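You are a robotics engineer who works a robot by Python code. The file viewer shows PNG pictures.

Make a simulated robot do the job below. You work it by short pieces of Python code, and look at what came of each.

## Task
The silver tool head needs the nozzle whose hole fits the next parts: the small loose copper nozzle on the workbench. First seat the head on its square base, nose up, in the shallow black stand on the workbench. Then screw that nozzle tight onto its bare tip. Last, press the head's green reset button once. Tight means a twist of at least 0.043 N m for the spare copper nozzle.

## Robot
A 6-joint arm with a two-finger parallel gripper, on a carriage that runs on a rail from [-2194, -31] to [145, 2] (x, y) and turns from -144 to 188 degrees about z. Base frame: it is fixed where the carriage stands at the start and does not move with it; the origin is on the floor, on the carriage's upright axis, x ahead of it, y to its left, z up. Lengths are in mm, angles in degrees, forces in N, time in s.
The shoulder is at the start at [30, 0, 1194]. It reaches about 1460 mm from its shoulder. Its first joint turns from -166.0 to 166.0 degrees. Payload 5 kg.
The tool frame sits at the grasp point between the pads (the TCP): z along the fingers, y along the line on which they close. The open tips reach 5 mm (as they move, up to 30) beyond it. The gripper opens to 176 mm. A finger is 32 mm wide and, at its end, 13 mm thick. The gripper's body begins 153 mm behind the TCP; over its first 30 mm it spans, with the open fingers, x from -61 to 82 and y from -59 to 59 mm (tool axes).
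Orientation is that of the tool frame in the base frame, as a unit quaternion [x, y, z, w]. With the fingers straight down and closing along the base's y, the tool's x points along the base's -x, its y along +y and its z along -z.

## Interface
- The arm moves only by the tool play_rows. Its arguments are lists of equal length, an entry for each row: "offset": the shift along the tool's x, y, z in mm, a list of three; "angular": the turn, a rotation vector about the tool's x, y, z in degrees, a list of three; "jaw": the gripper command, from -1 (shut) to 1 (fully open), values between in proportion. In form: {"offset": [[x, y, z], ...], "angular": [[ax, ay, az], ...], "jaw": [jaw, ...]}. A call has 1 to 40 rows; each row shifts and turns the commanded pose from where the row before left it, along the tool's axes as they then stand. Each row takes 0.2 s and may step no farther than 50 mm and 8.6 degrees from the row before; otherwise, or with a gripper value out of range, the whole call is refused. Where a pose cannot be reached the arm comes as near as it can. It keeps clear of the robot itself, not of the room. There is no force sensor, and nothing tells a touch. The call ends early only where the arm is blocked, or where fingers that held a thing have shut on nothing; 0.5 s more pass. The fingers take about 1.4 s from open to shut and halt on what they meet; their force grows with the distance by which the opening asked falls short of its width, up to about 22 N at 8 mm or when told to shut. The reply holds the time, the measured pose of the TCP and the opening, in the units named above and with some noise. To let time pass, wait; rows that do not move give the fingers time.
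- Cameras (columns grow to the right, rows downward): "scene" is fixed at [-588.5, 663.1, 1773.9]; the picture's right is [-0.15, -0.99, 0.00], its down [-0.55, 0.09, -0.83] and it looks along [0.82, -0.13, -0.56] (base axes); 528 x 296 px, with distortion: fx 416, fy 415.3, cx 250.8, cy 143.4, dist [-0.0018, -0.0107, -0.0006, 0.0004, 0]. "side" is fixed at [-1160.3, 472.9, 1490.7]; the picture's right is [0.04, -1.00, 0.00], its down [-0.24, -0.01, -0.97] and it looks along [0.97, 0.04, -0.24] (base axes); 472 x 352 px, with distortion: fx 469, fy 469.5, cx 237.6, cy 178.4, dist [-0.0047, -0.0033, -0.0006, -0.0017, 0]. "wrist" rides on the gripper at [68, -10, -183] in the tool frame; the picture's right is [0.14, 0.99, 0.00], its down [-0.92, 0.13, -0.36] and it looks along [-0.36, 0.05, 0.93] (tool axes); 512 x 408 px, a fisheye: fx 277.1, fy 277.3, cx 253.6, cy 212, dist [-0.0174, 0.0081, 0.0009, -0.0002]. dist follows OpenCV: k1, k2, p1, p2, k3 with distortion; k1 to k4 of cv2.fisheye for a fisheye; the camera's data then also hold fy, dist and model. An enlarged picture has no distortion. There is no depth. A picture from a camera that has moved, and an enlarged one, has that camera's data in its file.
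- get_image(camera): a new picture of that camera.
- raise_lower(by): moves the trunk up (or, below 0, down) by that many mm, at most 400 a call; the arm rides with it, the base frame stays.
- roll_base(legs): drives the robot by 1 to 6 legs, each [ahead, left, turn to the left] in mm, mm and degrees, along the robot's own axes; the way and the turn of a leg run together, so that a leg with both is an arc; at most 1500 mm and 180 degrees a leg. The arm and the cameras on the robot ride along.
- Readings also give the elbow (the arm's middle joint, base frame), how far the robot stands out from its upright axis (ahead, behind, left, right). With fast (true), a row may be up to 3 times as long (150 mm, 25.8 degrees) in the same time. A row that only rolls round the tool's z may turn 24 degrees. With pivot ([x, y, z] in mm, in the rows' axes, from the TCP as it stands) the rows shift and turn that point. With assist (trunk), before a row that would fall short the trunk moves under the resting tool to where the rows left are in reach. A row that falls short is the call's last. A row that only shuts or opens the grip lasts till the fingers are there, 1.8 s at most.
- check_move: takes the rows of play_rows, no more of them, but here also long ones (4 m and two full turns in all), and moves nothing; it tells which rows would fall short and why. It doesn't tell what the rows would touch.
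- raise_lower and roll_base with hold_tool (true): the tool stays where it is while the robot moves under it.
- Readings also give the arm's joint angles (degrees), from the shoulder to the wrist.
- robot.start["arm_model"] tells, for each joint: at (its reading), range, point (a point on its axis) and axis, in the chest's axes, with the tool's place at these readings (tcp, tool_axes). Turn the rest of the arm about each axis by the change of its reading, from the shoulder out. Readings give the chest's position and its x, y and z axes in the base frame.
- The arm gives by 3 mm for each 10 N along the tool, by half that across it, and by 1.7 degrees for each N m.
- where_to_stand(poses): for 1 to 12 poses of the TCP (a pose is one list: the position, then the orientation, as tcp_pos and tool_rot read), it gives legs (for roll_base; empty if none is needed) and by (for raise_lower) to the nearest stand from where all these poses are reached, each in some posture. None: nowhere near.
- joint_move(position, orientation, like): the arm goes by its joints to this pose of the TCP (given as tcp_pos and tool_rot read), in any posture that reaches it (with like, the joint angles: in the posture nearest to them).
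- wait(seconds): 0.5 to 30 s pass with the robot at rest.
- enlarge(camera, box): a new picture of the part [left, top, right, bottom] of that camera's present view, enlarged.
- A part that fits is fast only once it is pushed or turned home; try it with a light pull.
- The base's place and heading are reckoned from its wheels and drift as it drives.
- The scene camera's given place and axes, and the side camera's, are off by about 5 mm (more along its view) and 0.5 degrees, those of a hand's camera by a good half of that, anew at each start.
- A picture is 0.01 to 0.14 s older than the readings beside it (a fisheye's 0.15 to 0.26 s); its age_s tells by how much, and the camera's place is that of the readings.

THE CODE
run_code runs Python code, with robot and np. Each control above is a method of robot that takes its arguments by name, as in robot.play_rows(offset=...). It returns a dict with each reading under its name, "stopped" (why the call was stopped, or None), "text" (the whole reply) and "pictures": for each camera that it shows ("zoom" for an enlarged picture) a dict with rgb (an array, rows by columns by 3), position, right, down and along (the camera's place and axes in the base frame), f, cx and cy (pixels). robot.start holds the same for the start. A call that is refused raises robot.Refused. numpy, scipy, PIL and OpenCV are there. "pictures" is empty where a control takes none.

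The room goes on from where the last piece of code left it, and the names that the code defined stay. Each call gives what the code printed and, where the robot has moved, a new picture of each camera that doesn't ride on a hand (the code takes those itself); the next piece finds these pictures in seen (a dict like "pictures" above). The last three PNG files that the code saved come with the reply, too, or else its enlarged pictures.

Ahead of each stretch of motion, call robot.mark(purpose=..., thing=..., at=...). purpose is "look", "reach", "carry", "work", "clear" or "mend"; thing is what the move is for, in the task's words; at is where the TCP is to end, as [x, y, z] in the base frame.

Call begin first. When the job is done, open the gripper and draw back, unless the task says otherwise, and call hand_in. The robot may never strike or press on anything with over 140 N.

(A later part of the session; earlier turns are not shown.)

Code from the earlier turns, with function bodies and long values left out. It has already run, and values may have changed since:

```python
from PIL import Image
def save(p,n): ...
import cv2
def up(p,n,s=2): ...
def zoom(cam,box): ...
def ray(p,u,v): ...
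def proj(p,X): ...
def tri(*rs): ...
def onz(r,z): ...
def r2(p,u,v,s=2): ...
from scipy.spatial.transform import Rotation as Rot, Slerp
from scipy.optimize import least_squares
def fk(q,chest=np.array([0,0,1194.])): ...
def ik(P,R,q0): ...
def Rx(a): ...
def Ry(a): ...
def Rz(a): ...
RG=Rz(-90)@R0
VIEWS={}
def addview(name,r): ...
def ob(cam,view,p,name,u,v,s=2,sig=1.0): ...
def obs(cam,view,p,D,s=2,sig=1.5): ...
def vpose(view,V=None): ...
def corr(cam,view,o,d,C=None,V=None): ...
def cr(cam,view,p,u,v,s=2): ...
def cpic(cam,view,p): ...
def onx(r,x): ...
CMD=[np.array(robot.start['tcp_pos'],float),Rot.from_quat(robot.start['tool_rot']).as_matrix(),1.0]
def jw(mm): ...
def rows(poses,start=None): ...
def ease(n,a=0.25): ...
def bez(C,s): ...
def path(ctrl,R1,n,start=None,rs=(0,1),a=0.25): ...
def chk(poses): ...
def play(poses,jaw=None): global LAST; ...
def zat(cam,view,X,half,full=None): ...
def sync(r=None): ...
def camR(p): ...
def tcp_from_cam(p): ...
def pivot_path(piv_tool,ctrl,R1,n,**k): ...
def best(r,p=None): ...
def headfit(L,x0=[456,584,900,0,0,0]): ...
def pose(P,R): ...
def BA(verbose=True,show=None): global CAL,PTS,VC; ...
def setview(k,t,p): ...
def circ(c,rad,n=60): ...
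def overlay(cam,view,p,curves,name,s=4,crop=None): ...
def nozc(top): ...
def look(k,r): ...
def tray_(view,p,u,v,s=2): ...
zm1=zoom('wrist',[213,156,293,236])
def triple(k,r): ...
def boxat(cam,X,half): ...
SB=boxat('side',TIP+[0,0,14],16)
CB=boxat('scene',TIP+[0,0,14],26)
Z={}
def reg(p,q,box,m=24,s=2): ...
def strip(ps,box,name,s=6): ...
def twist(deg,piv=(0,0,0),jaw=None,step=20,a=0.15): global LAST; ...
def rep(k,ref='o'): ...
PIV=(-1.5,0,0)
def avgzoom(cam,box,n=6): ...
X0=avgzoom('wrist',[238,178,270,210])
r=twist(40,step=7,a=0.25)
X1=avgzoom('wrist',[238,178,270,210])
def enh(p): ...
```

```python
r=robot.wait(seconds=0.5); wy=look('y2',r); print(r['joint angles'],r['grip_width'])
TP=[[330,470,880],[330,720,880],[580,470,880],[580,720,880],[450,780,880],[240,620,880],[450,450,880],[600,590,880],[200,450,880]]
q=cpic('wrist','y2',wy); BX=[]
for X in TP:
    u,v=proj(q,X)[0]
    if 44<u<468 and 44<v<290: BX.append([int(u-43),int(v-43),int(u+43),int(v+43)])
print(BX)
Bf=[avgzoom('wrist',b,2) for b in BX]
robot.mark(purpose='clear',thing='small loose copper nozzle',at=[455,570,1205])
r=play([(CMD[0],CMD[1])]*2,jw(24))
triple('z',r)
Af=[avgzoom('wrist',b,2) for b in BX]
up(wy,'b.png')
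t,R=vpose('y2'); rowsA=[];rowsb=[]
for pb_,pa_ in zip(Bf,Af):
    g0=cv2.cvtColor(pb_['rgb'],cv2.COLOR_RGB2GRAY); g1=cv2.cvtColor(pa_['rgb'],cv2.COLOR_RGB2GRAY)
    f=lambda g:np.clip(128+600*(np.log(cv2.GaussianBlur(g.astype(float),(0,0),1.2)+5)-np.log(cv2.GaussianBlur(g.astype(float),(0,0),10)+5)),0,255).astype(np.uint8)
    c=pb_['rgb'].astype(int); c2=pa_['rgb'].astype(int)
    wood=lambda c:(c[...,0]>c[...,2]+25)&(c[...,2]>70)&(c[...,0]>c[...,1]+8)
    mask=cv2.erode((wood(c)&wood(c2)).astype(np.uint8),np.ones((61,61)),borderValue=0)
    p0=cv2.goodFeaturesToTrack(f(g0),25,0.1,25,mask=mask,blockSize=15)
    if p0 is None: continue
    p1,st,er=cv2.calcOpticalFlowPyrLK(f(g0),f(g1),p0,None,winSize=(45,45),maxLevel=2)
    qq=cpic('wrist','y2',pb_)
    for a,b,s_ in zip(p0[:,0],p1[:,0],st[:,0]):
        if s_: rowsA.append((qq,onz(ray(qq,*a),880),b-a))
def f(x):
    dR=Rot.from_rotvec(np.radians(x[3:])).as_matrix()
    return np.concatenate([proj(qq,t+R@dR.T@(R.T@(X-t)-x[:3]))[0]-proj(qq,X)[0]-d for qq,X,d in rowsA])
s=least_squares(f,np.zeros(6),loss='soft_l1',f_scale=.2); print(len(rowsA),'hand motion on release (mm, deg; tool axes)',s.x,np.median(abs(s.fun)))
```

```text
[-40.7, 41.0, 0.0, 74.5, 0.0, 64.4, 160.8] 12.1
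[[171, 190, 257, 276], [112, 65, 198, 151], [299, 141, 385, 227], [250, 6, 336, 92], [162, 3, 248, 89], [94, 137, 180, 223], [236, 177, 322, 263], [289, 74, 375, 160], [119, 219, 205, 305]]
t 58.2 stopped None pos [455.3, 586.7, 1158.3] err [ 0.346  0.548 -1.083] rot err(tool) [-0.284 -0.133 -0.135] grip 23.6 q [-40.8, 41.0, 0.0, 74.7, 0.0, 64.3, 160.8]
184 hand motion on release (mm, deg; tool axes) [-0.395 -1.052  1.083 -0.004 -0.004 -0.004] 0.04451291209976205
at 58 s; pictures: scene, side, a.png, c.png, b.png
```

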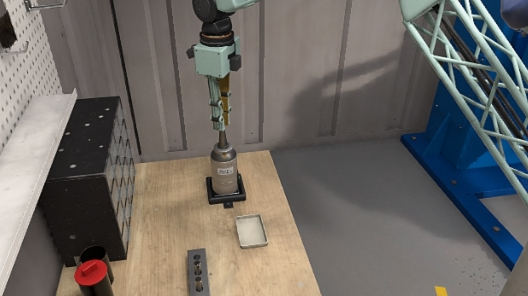

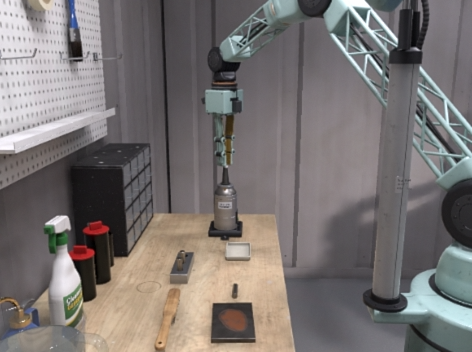

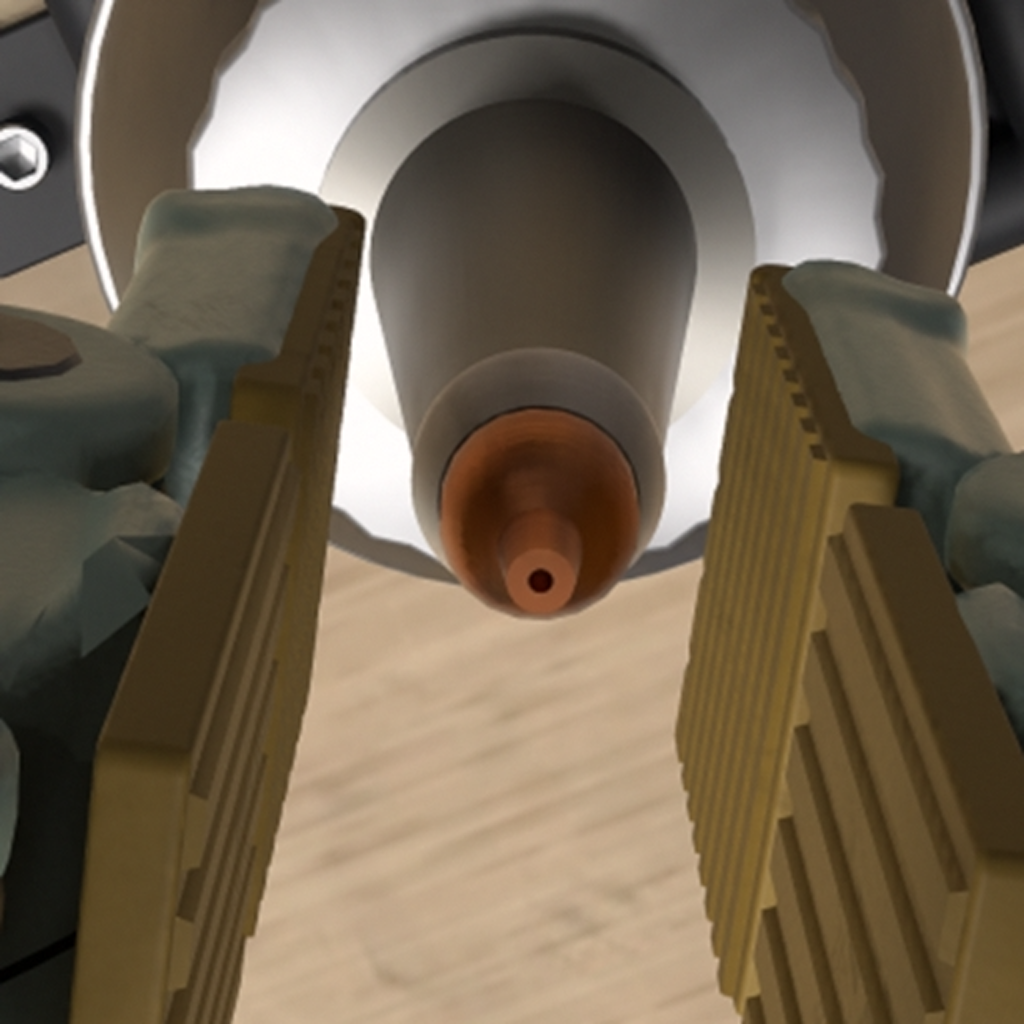

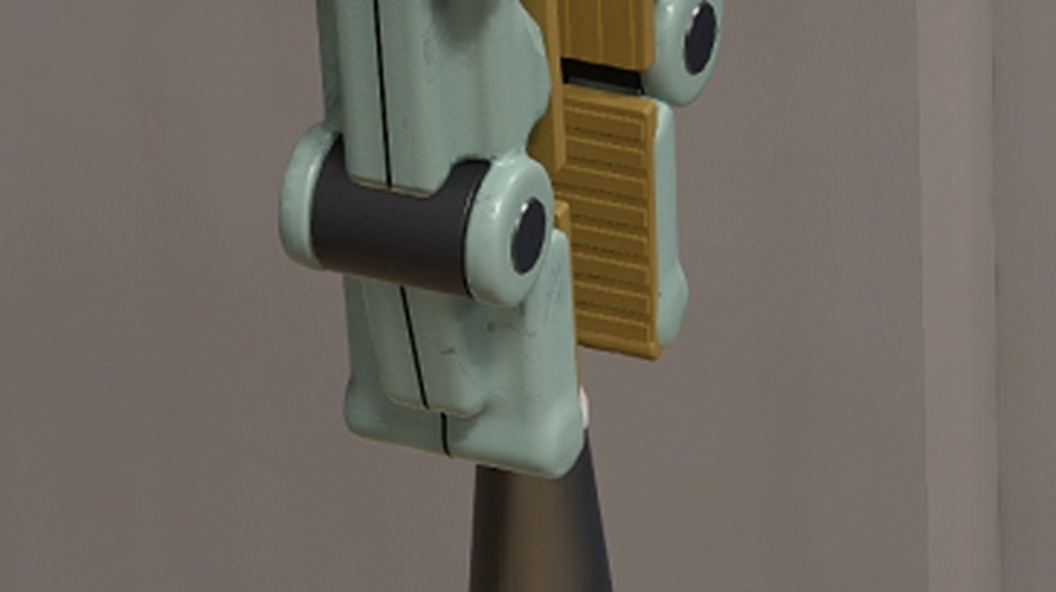

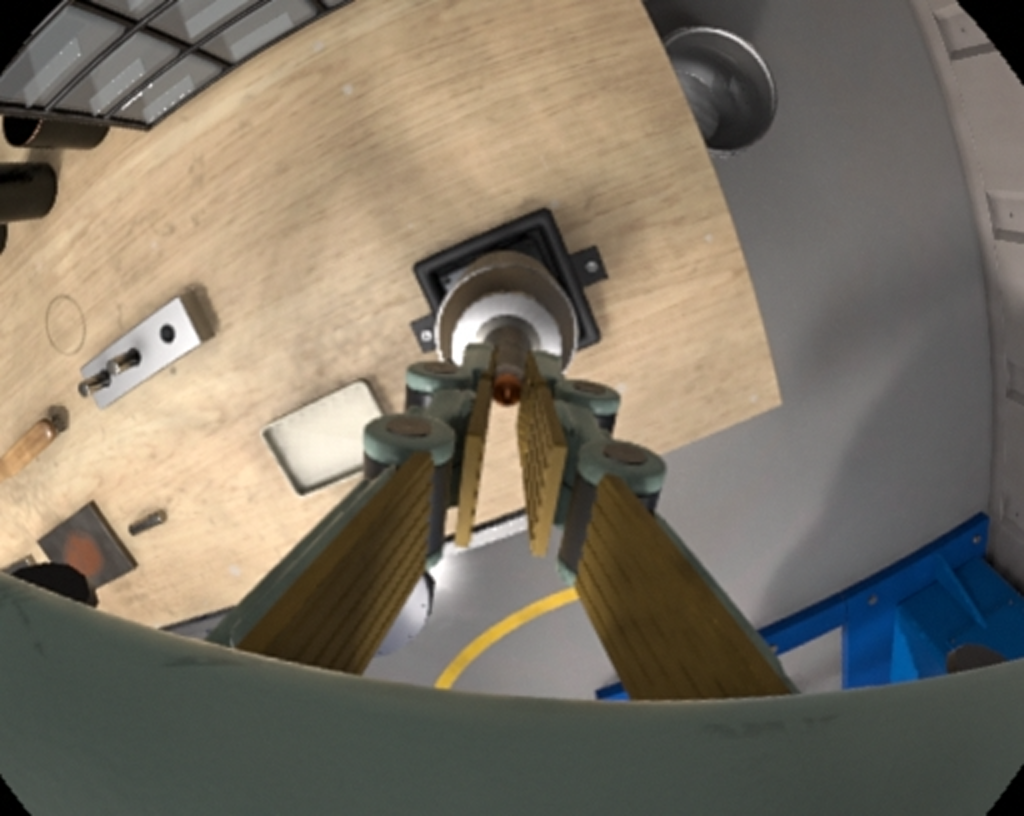

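```python
RB=Rz(1.0)@Rx(35)@RG
P0,Rc=CMD[0].copy(),CMD[1].copy()
rv=Rot.from_matrix(Rc.T@RB).as_rotvec()
R1=Rc@Rot.from_rotvec(rv*0.3).as_matrix()
robot.mark(purpose='clear',thing='small loose copper nozzle',at=[455,530,1185])
r=play(path([P0+[0,0,30],P0+[0,-15,42],[455,530,1185]],R1,6,rs=(0.3,1)))
look('aa',r)
S1=avgzoom('side',SB,4); C1=avgzoom('scene',CB,4); Z['aa']=(None,S1,C1)
up(S1,'a.png'); up(C1,'b.png')
def ecc(p,q,box):
    l,t,r_,b=[x//2 for x in box]; d=reg(p,q,box,m=30)
    A=p['rgb'].astype(np.float32).mean(2); B=q['rgb'].astype(np.float32).mean(2)
    W=np.array([[1,0,l+d[0]/2],[0,1,t+d[1]/2]],np.float32)
    cc,W=cv2.findTransformECC(A[t:b,l:r_],B,W,cv2.MOTION_TRANSLATION,(3,200,1e-7),None,1)
    return np.array([(W[0,2]-l)*2,(W[1,2]-t)*2,cc])
for k in ('o','p','u','v','w','aa'):
    a=ecc(Z['t'][1],Z[k][1],(454,326,506,386)); b=ecc(Z['t'][1],Z[k][1],(404,524,556,560))
    c=ecc(Z['t'][2],Z[k][2],(504,268,548,314)); d=ecc(Z['t'][2],Z[k][2],(486,436,580,470))
    print(k,'side',a,b,round(a[1]-b[1],2),'scene',round(c[1]-d[1],2))
zz=zat('scene','aa',[440,584,915],42); up(zz,'c.png')
```

```text
t 60.0 stopped None pos [457.3, 530.8, 1186.2] err [2.3 0.8 1.2] rot err(tool) [-0.149  0.121 -0.03 ] grip 23.6 q [-35.1, 33.3, 0.0, 87.1, 9.4, 52.2, 141.0]
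o side [ 0.285 -6.761  0.996] [-0.662  0.054  0.984] -6.82 scene -4.78
p side [ 0.125 -2.836  0.995] [-0.966 -0.038  0.979] -2.8 scene -1.82
u side [0.183 0.128 0.998] [-0.853  0.013  0.981] 0.12 scene 0.1
v side [ 2.077 -2.95   0.987] [ 0.636 -7.951  0.969] 5.0 scene 2.92
w side [4.785 3.679 0.988] [ 3.318 -0.925  0.964] 4.6 scene 2.8
aa side [-0.863  4.643  0.972] [-0.3   -0.079  0.991] 4.72 scene 3.87
at 60 s; pictures: scene, side, a.png, b.png, c.png
```

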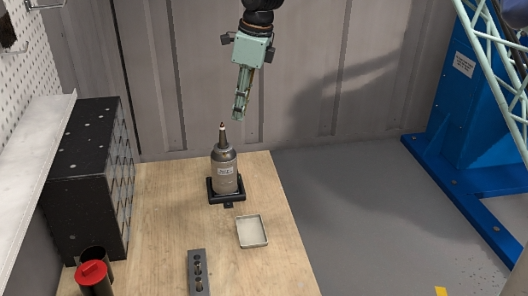

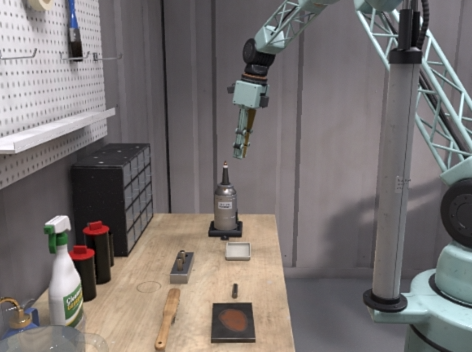

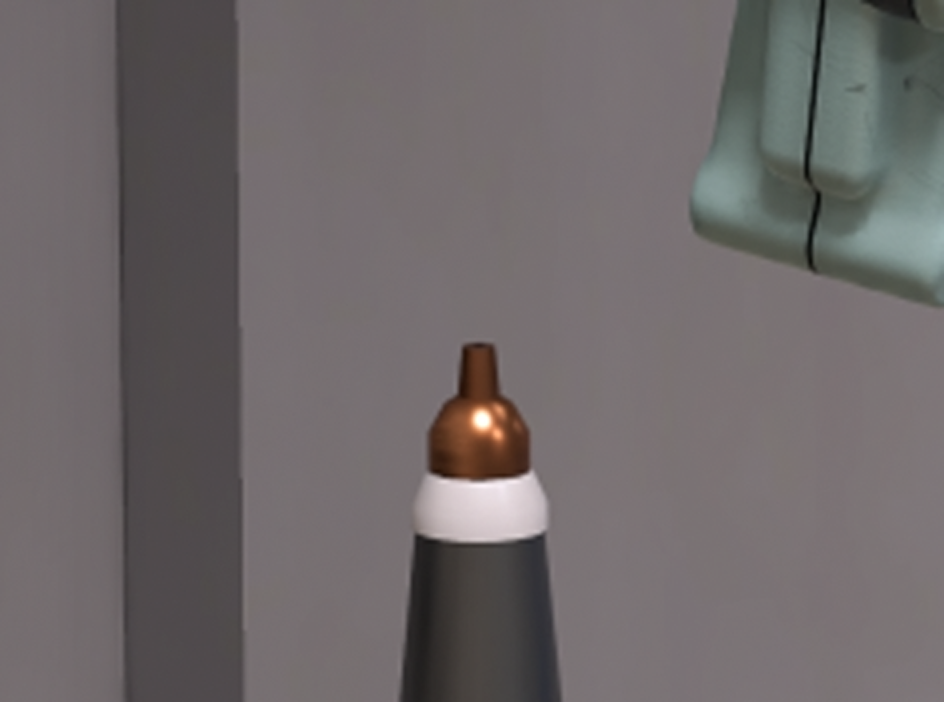

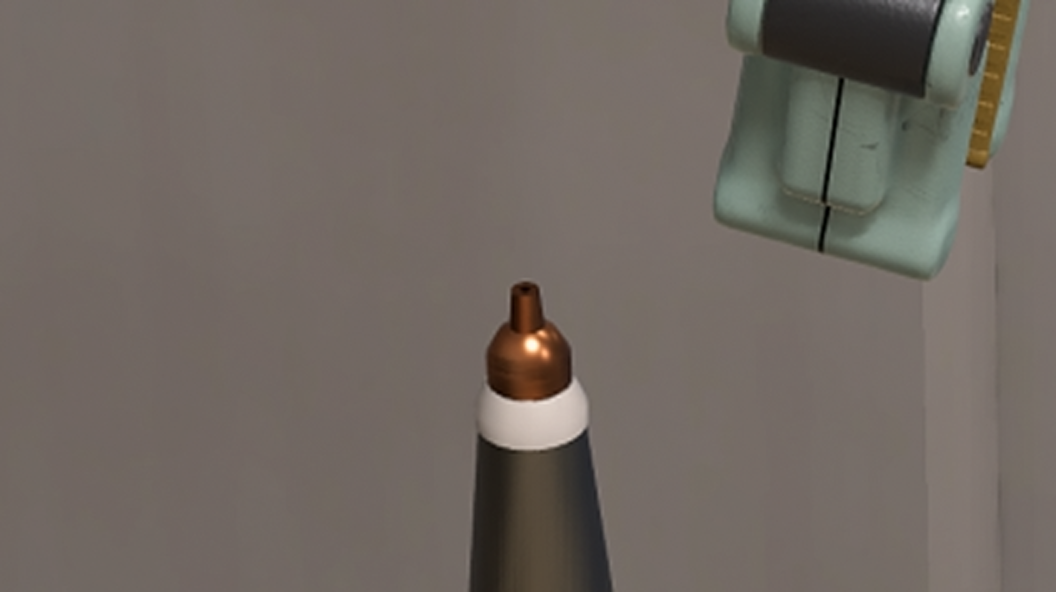

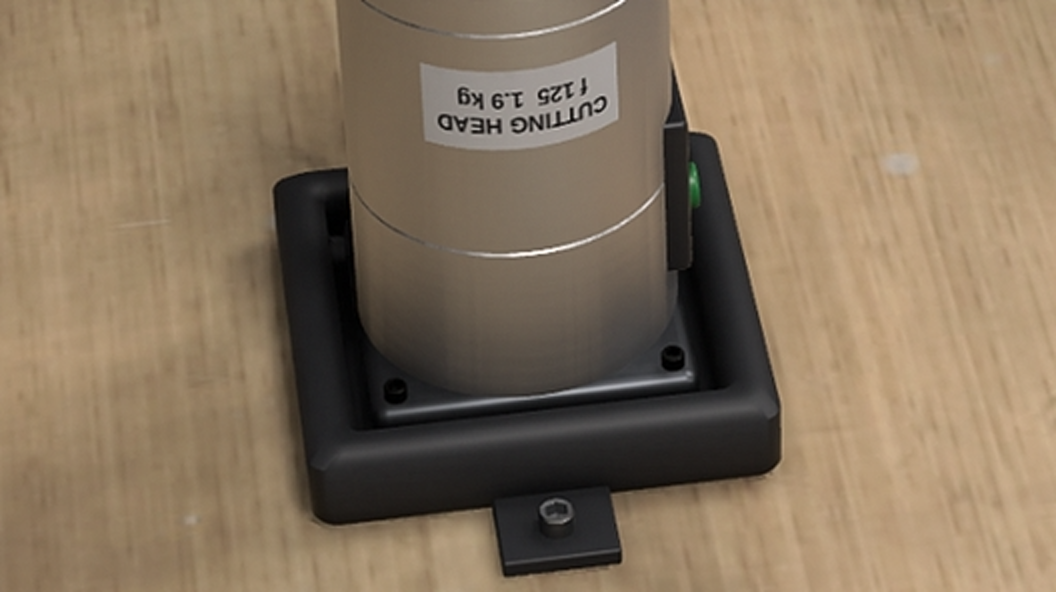

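```python
BTN=PTS['BTN']+[0,0.3,0]
CP=np.array([16,0,26.])
TB=BTN-RB@CP
PB=TB-[0,8,0]
pp=path([[456,470,1160],[456,455,990],PB+[0,-25,3],PB],RB,15,rs=(0,0.8),a=0.25)
chk(pp+[(TB+[0,6,0],RB)])
for p,R in pp:
    cs=np.array([p+R@[sx*18,sy*o,z] for sx in(-1,1) for sy in (-1,0,1) for o,z in ((20,28),(36,-20),(36,-70))]+[p+R@[82,sy*59,z] for sy in (-1,0,1) for z in (-153,-200)])
    print(p.round(0),'max y',cs[:-6,1].max().round(0),cs[-6:,1].max().round(0),'body z',cs[-6:,2].min().round(0))
```

```text
max step 33.5 3.6
every row is in reach
[ 455.  527. 1184.] max y 556.0 594.0 body z 1347.0
[ 455.  519. 1178.] max y 548.0 583.0 body z 1343.0
[ 455.  507. 1166.] max y 537.0 565.0 body z 1331.0
[ 456.  494. 1142.] max y 524.0 542.0 body z 1309.0
[ 456.  483. 1111.] max y 514.0 522.0 body z 1280.0
[ 456.  476. 1078.] max y 507.0 505.0 body z 1248.0
[ 456.  473. 1046.] max y 504.0 491.0 body z 1217.0
[ 456.  472. 1016.] max y 503.0 481.0 body z 1188.0
[457. 475. 991.] max y 505.0 473.0 body z 1163.0
[457. 479. 971.] max y 510.0 467.0 body z 1143.0
[457. 486. 956.] max y 517.0 466.0 body z 1128.0
[457. 493. 947.] max y 524.0 473.0 body z 1120.0
[457. 499. 944.] max y 530.0 479.0 body z 1116.0
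[457. 502. 943.] max y 533.0 483.0 body z 1115.0
[457. 503. 943.] max y 534.0 484.0 body z 1115.0
at 60 s; pictures: scene, side
```

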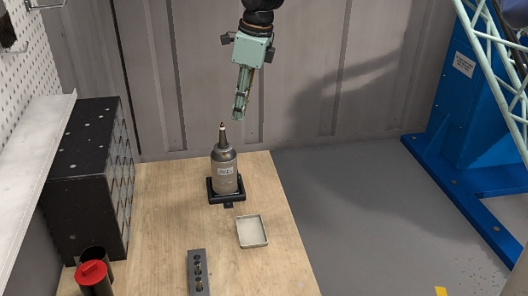

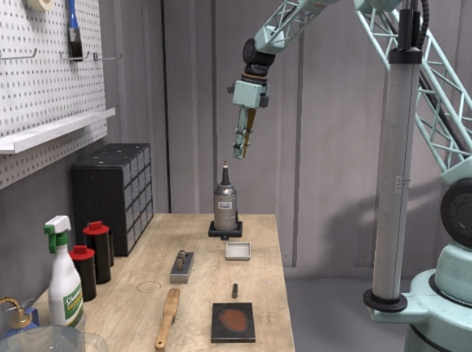

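```python
robot.mark(purpose='reach',thing="head's green reset button",at=TB.round(1).tolist())
PB=TB-[1.0,8,0]
pp=path([[456,480,1160],[456,465,990],PB+[0,-20,3],PB],RB,14,rs=(0,0.8),a=0.25)
r=play(pp,np.interp(np.arange(14),[0,6],[jw(20),-1]))
wq=look('bb',r)
BS=boxat('side',BTN+[0,-15,0],17); BC=boxat('scene',BTN+[0,-15,0],30)
def btnpics(k,r):
    look(k,r); a=zoom('wrist',[205,125,305,225]); b=zoom('side',BS); c=zoom('scene',BC); Z[k]=(a,b,c); up(a,'a.png');up(b,'b.png');up(c,'c.png')
btnpics('bb',r)
```

```text
t 63.0 stopped None pos [456.1, 504.3, 943.3] err [0.112 0.974 0.363] rot err(tool) [ 0.136 -0.28   0.194] grip 0.0 q [-24.6, 46.1, 0.0, 106.1, 70.8, 33.6, 51.0]
at 63 s; pictures: scene, side, a.png, b.png, c.png
```

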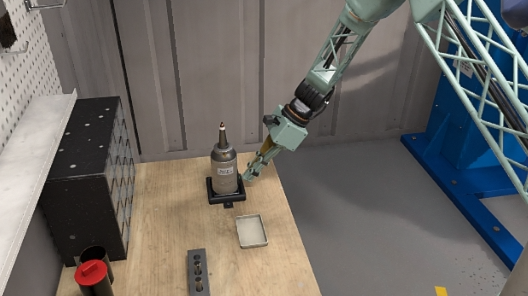

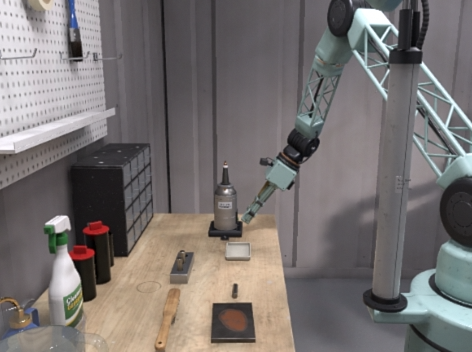

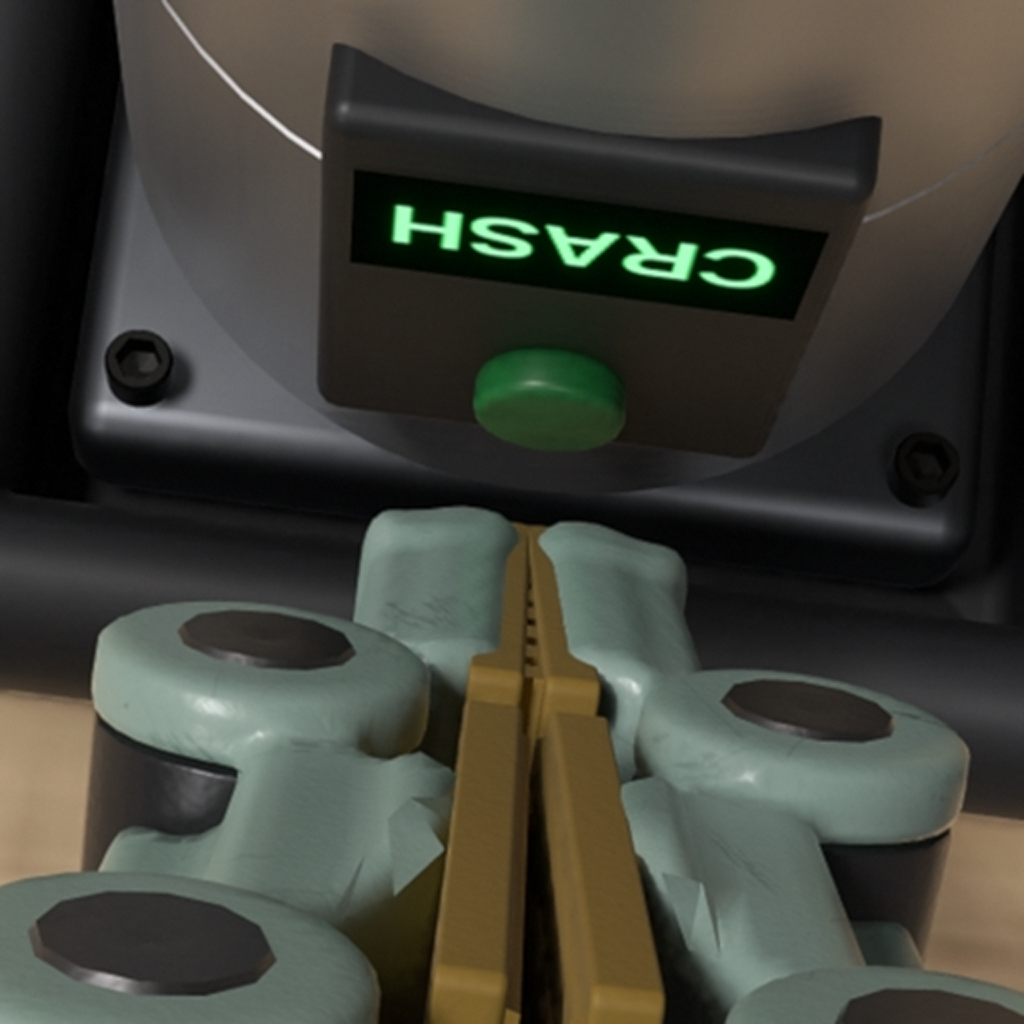

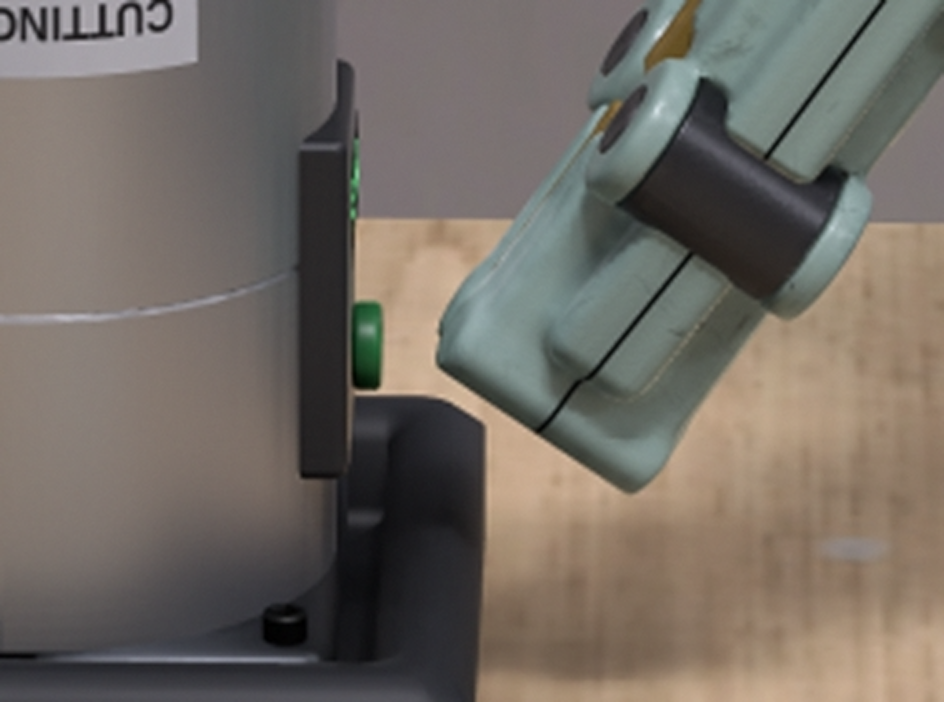

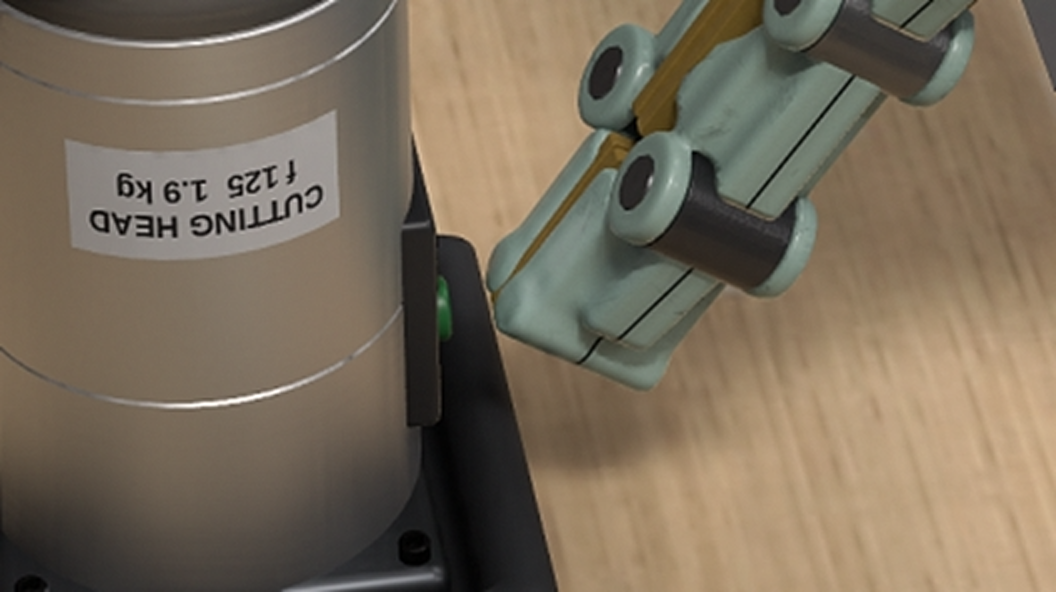

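```python
robot.mark(purpose='work',thing="head's green reset button",at=(CMD[0]+[0,11,-0.6]).round(1).tolist())
r=play(path([CMD[0]+[-0.1,11.0,-0.6]],RB,5))
btnpics('cc',r)
print(reg(Z['bb'][1],Z['cc'][1],(600,60,860,320),m=100),reg(Z['bb'][1],Z['cc'][1],(250,120,352,240)))
```

```text
t 64.3 stopped None pos [458.4, 512.2, 940.2] err [ 2.512 -2.126 -2.137] rot err(tool) [ 0.112 -0.459  0.272] grip 0.0 q [-25.3, 46.5, 0.0, 105.3, 70.4, 33.4, 52.0]
(-72.5, 5.25, 0.996) (-0.5, 0.0, 0.994)
at 64 s; pictures: scene, side, a.png, b.png, c.png
```

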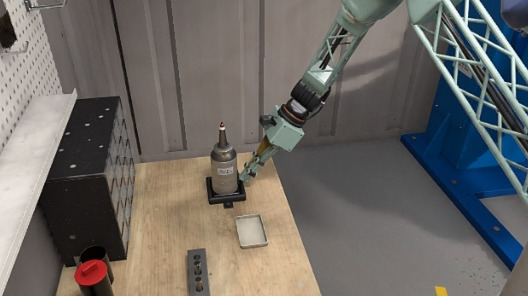

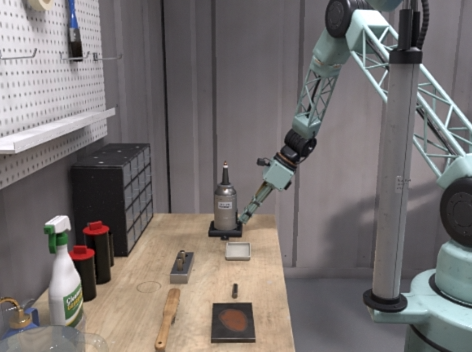

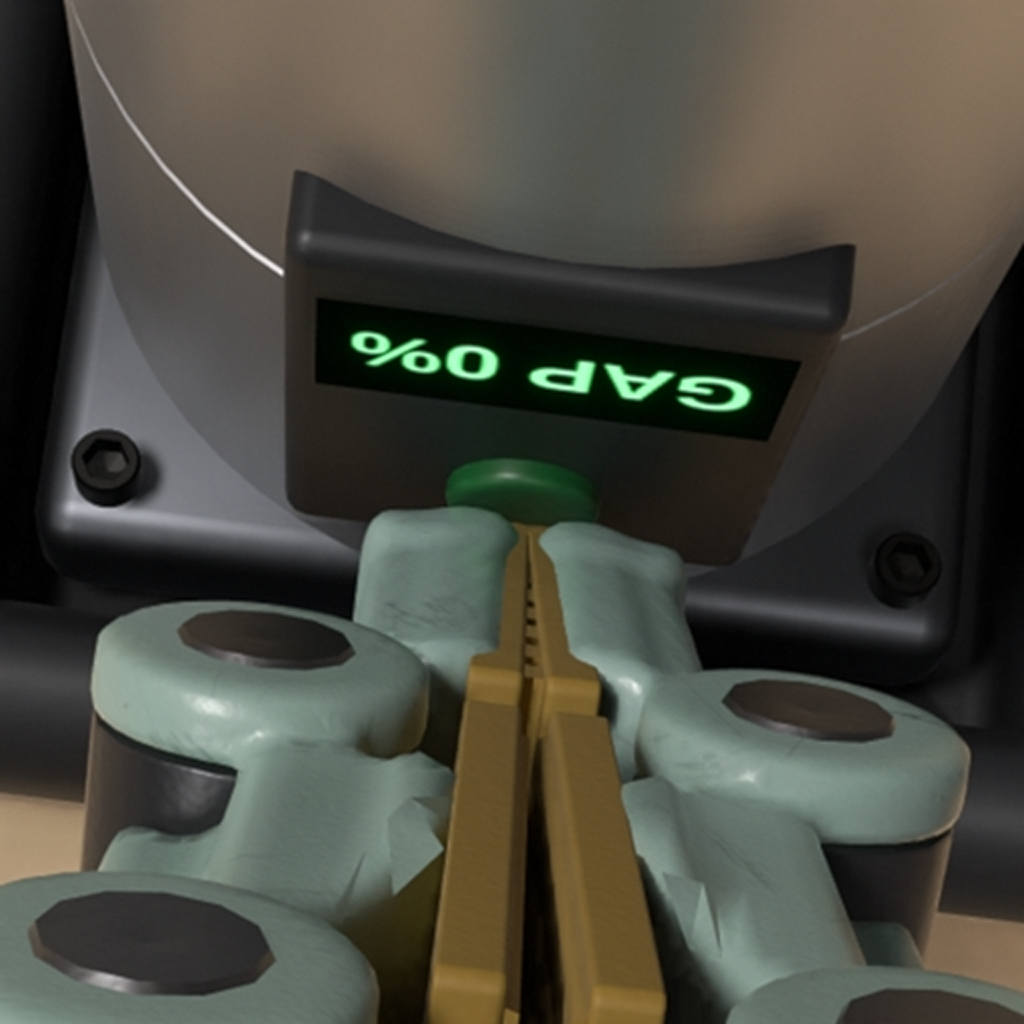

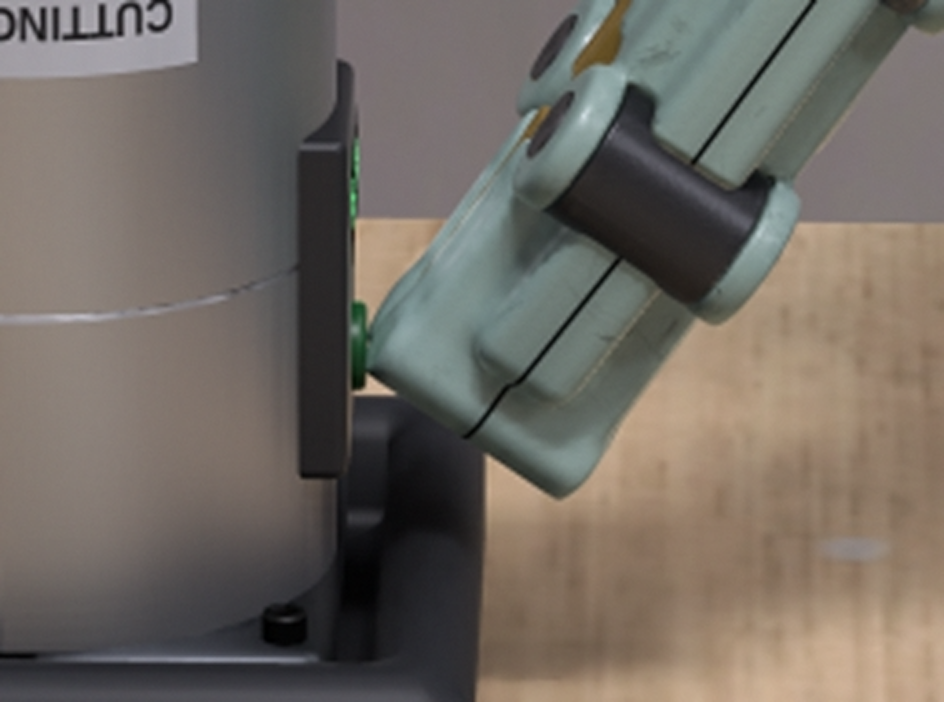

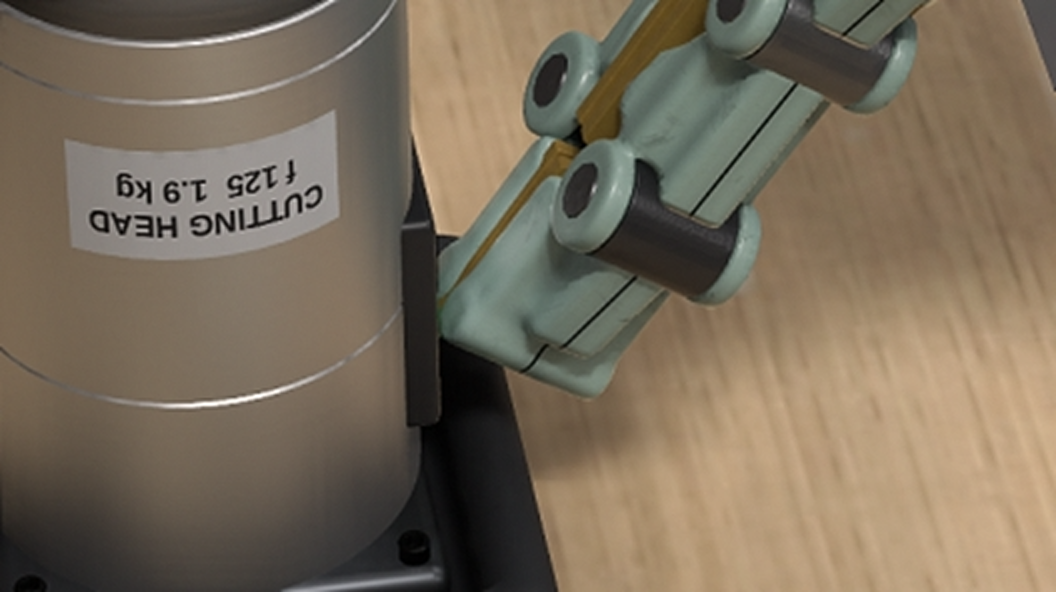

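```python
r=play(path([CMD[0]+[0,0.9,0]],RB,2))
btnpics('dd',r)
print(reg(Z['bb'][1],Z['dd'][1],(600,60,860,320),m=100),reg(Z['bb'][1],Z['dd'][1],(250,120,352,240)))
strip([Z[k][1] for k in ('bb','cc','dd')],(290,270,450,420),'c.png',s=6)
```

```text
t 64.8 stopped None pos [458.4, 512.3, 940.2] err [ 2.512 -2.926 -2.137] rot err(tool) [ 0.112 -0.459  0.272] grip 0.0 q [-25.4, 46.4, 0.0, 105.4, 70.4, 33.3, 52.1]
(-74.25, 5.25, 0.995) (-0.5, 0.0, 0.993)
at 65 s; pictures: scene, side, a.png, b.png, c.png
```

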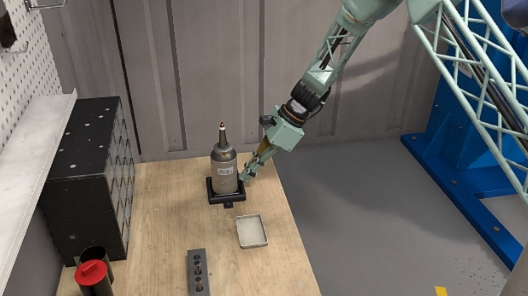

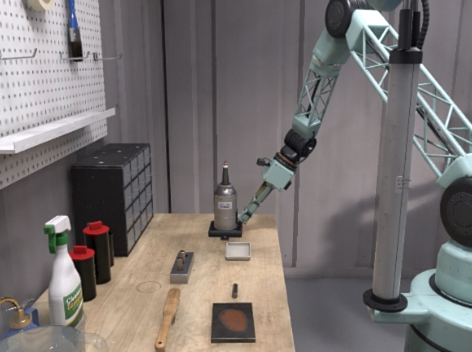

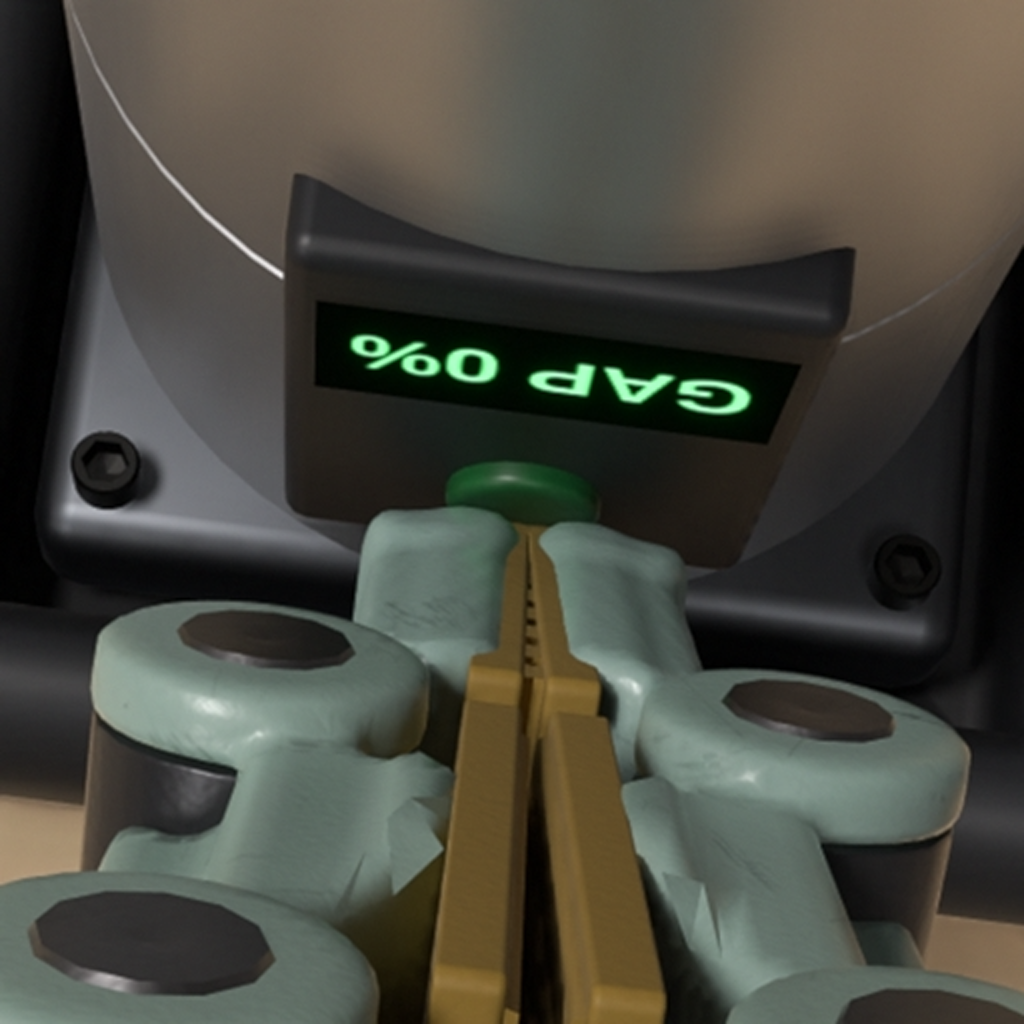

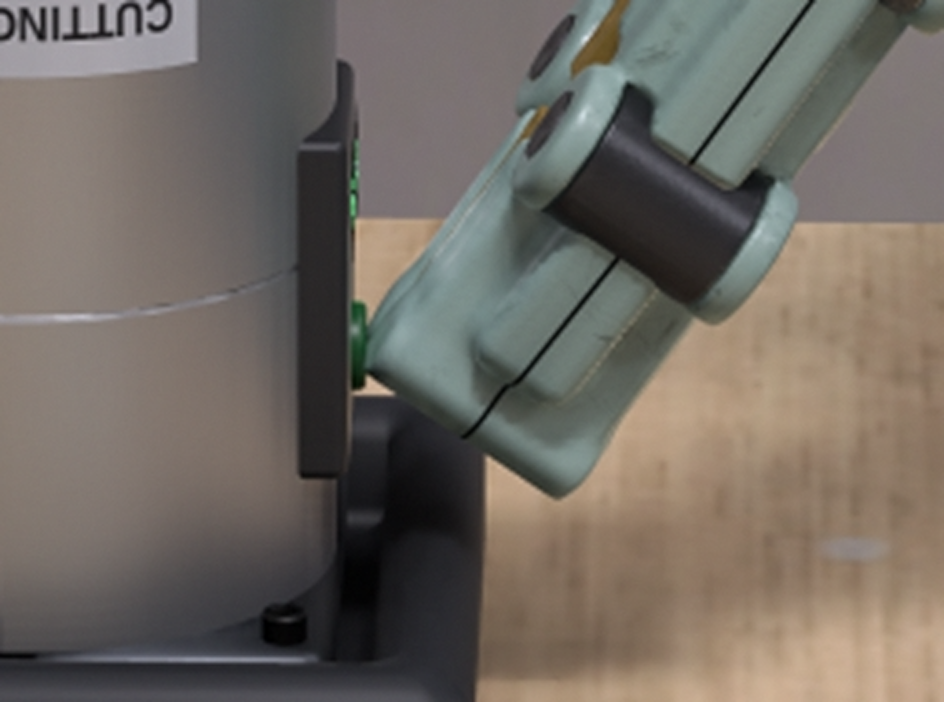

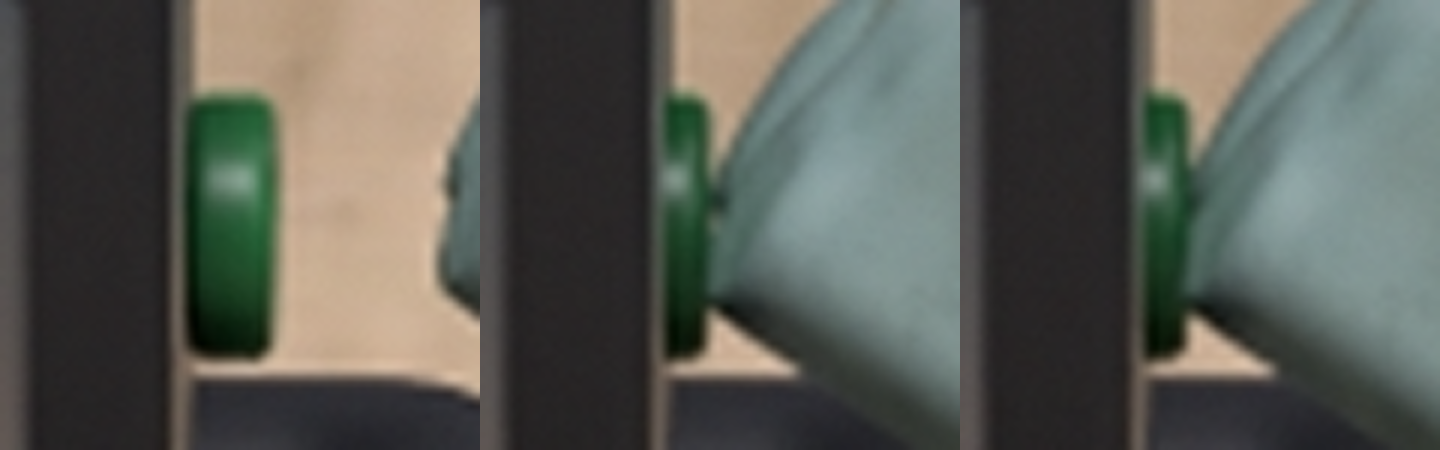

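```python
P0=CMD[0].copy(); END=P0+[0,-75,75]
robot.mark(purpose='clear',thing="head's green reset button",at=END.round(1).tolist())
r=play(path([P0+[0,-40,0],END],RB,9),np.interp(np.arange(9),[0,1,8],[-1,-1,1]))
wz=look('ee',r)
D0=zat('wrist','ee',BTN+[0,5,10],45,wz); up(D0,'a.png'); up(wz,'b.png')
S2=avgzoom('side',SB,4); up(S2,'c.png')
print(ecc(S1,S2,(454,326,506,386)),ecc(S1,S2,(404,524,556,560)))
```

```text
t 67.1 stopped None pos [456.6, 439.5, 1018.6] err [ 0.712 -0.726  1.263] rot err(tool) [-0.129 -0.183 -0.315] grip 175.6 q [-20.2, 39.4, 0.0, 108.6, 62.7, 37.2, 55.5]
[-7.706  0.23   0.995] [-7.176  0.108  0.998]
at 67 s; pictures: scene, side, a.png, b.png, c.png
```

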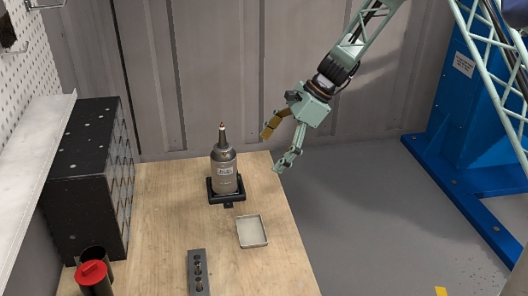

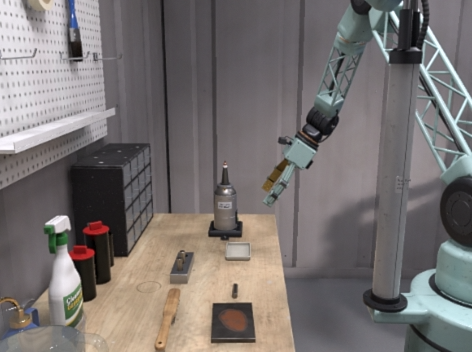

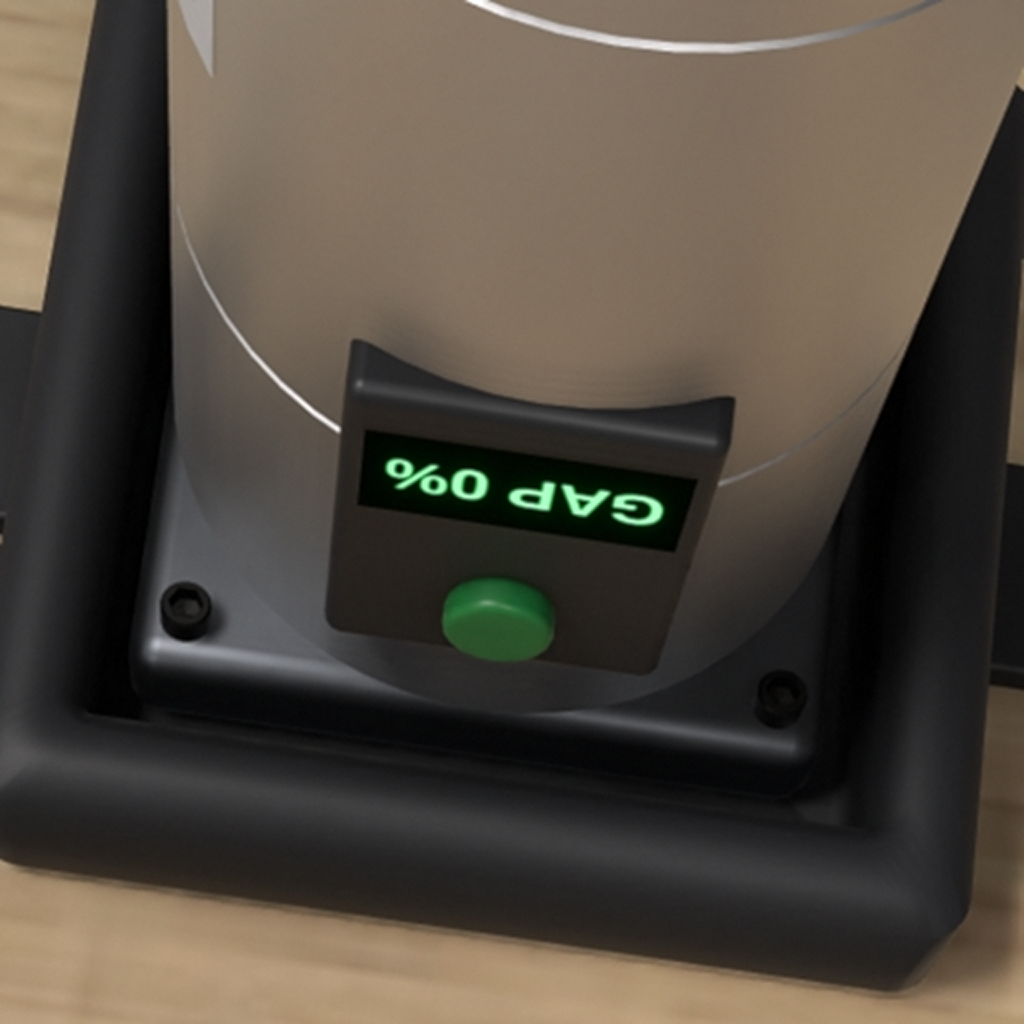

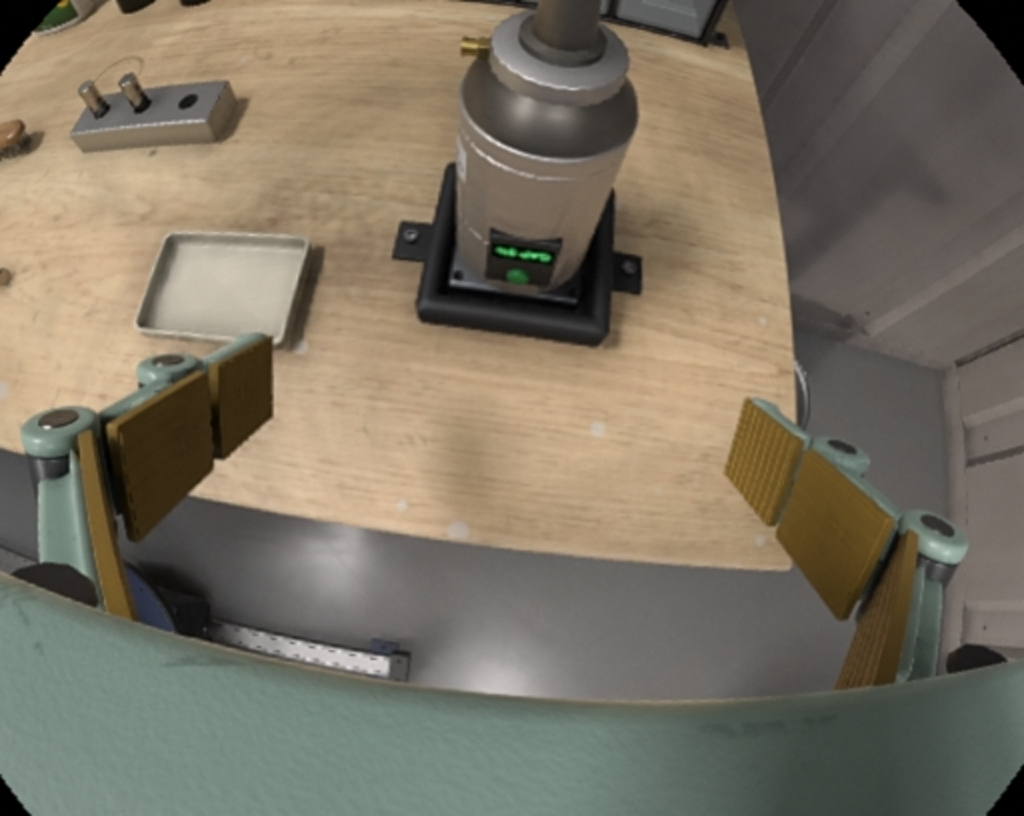

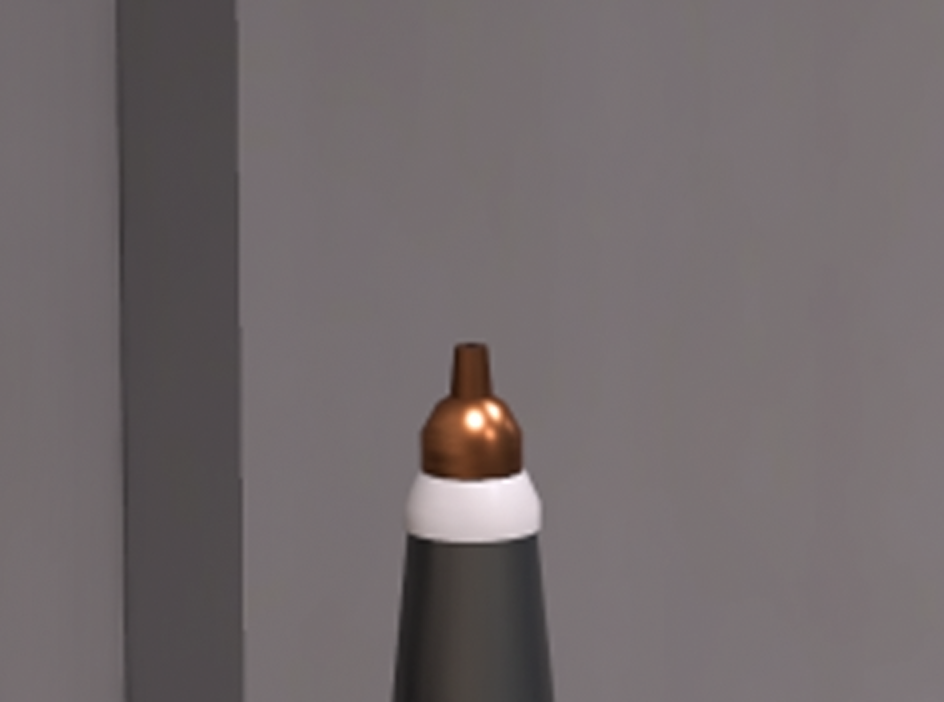

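```python
L=[]
for s_ in (0.7,1.1):
    robot.wait(seconds=s_); L.append(zat('wrist','ee',BTN+[0,5,10],45,wz)['rgb'])
Image.fromarray(np.concatenate(L,1)).save('a.png')
up(zat('side','ee',[456,584,1020],60),'b.png')
```

```text
at 69 s; pictures: scene, side, a.png, b.png
```

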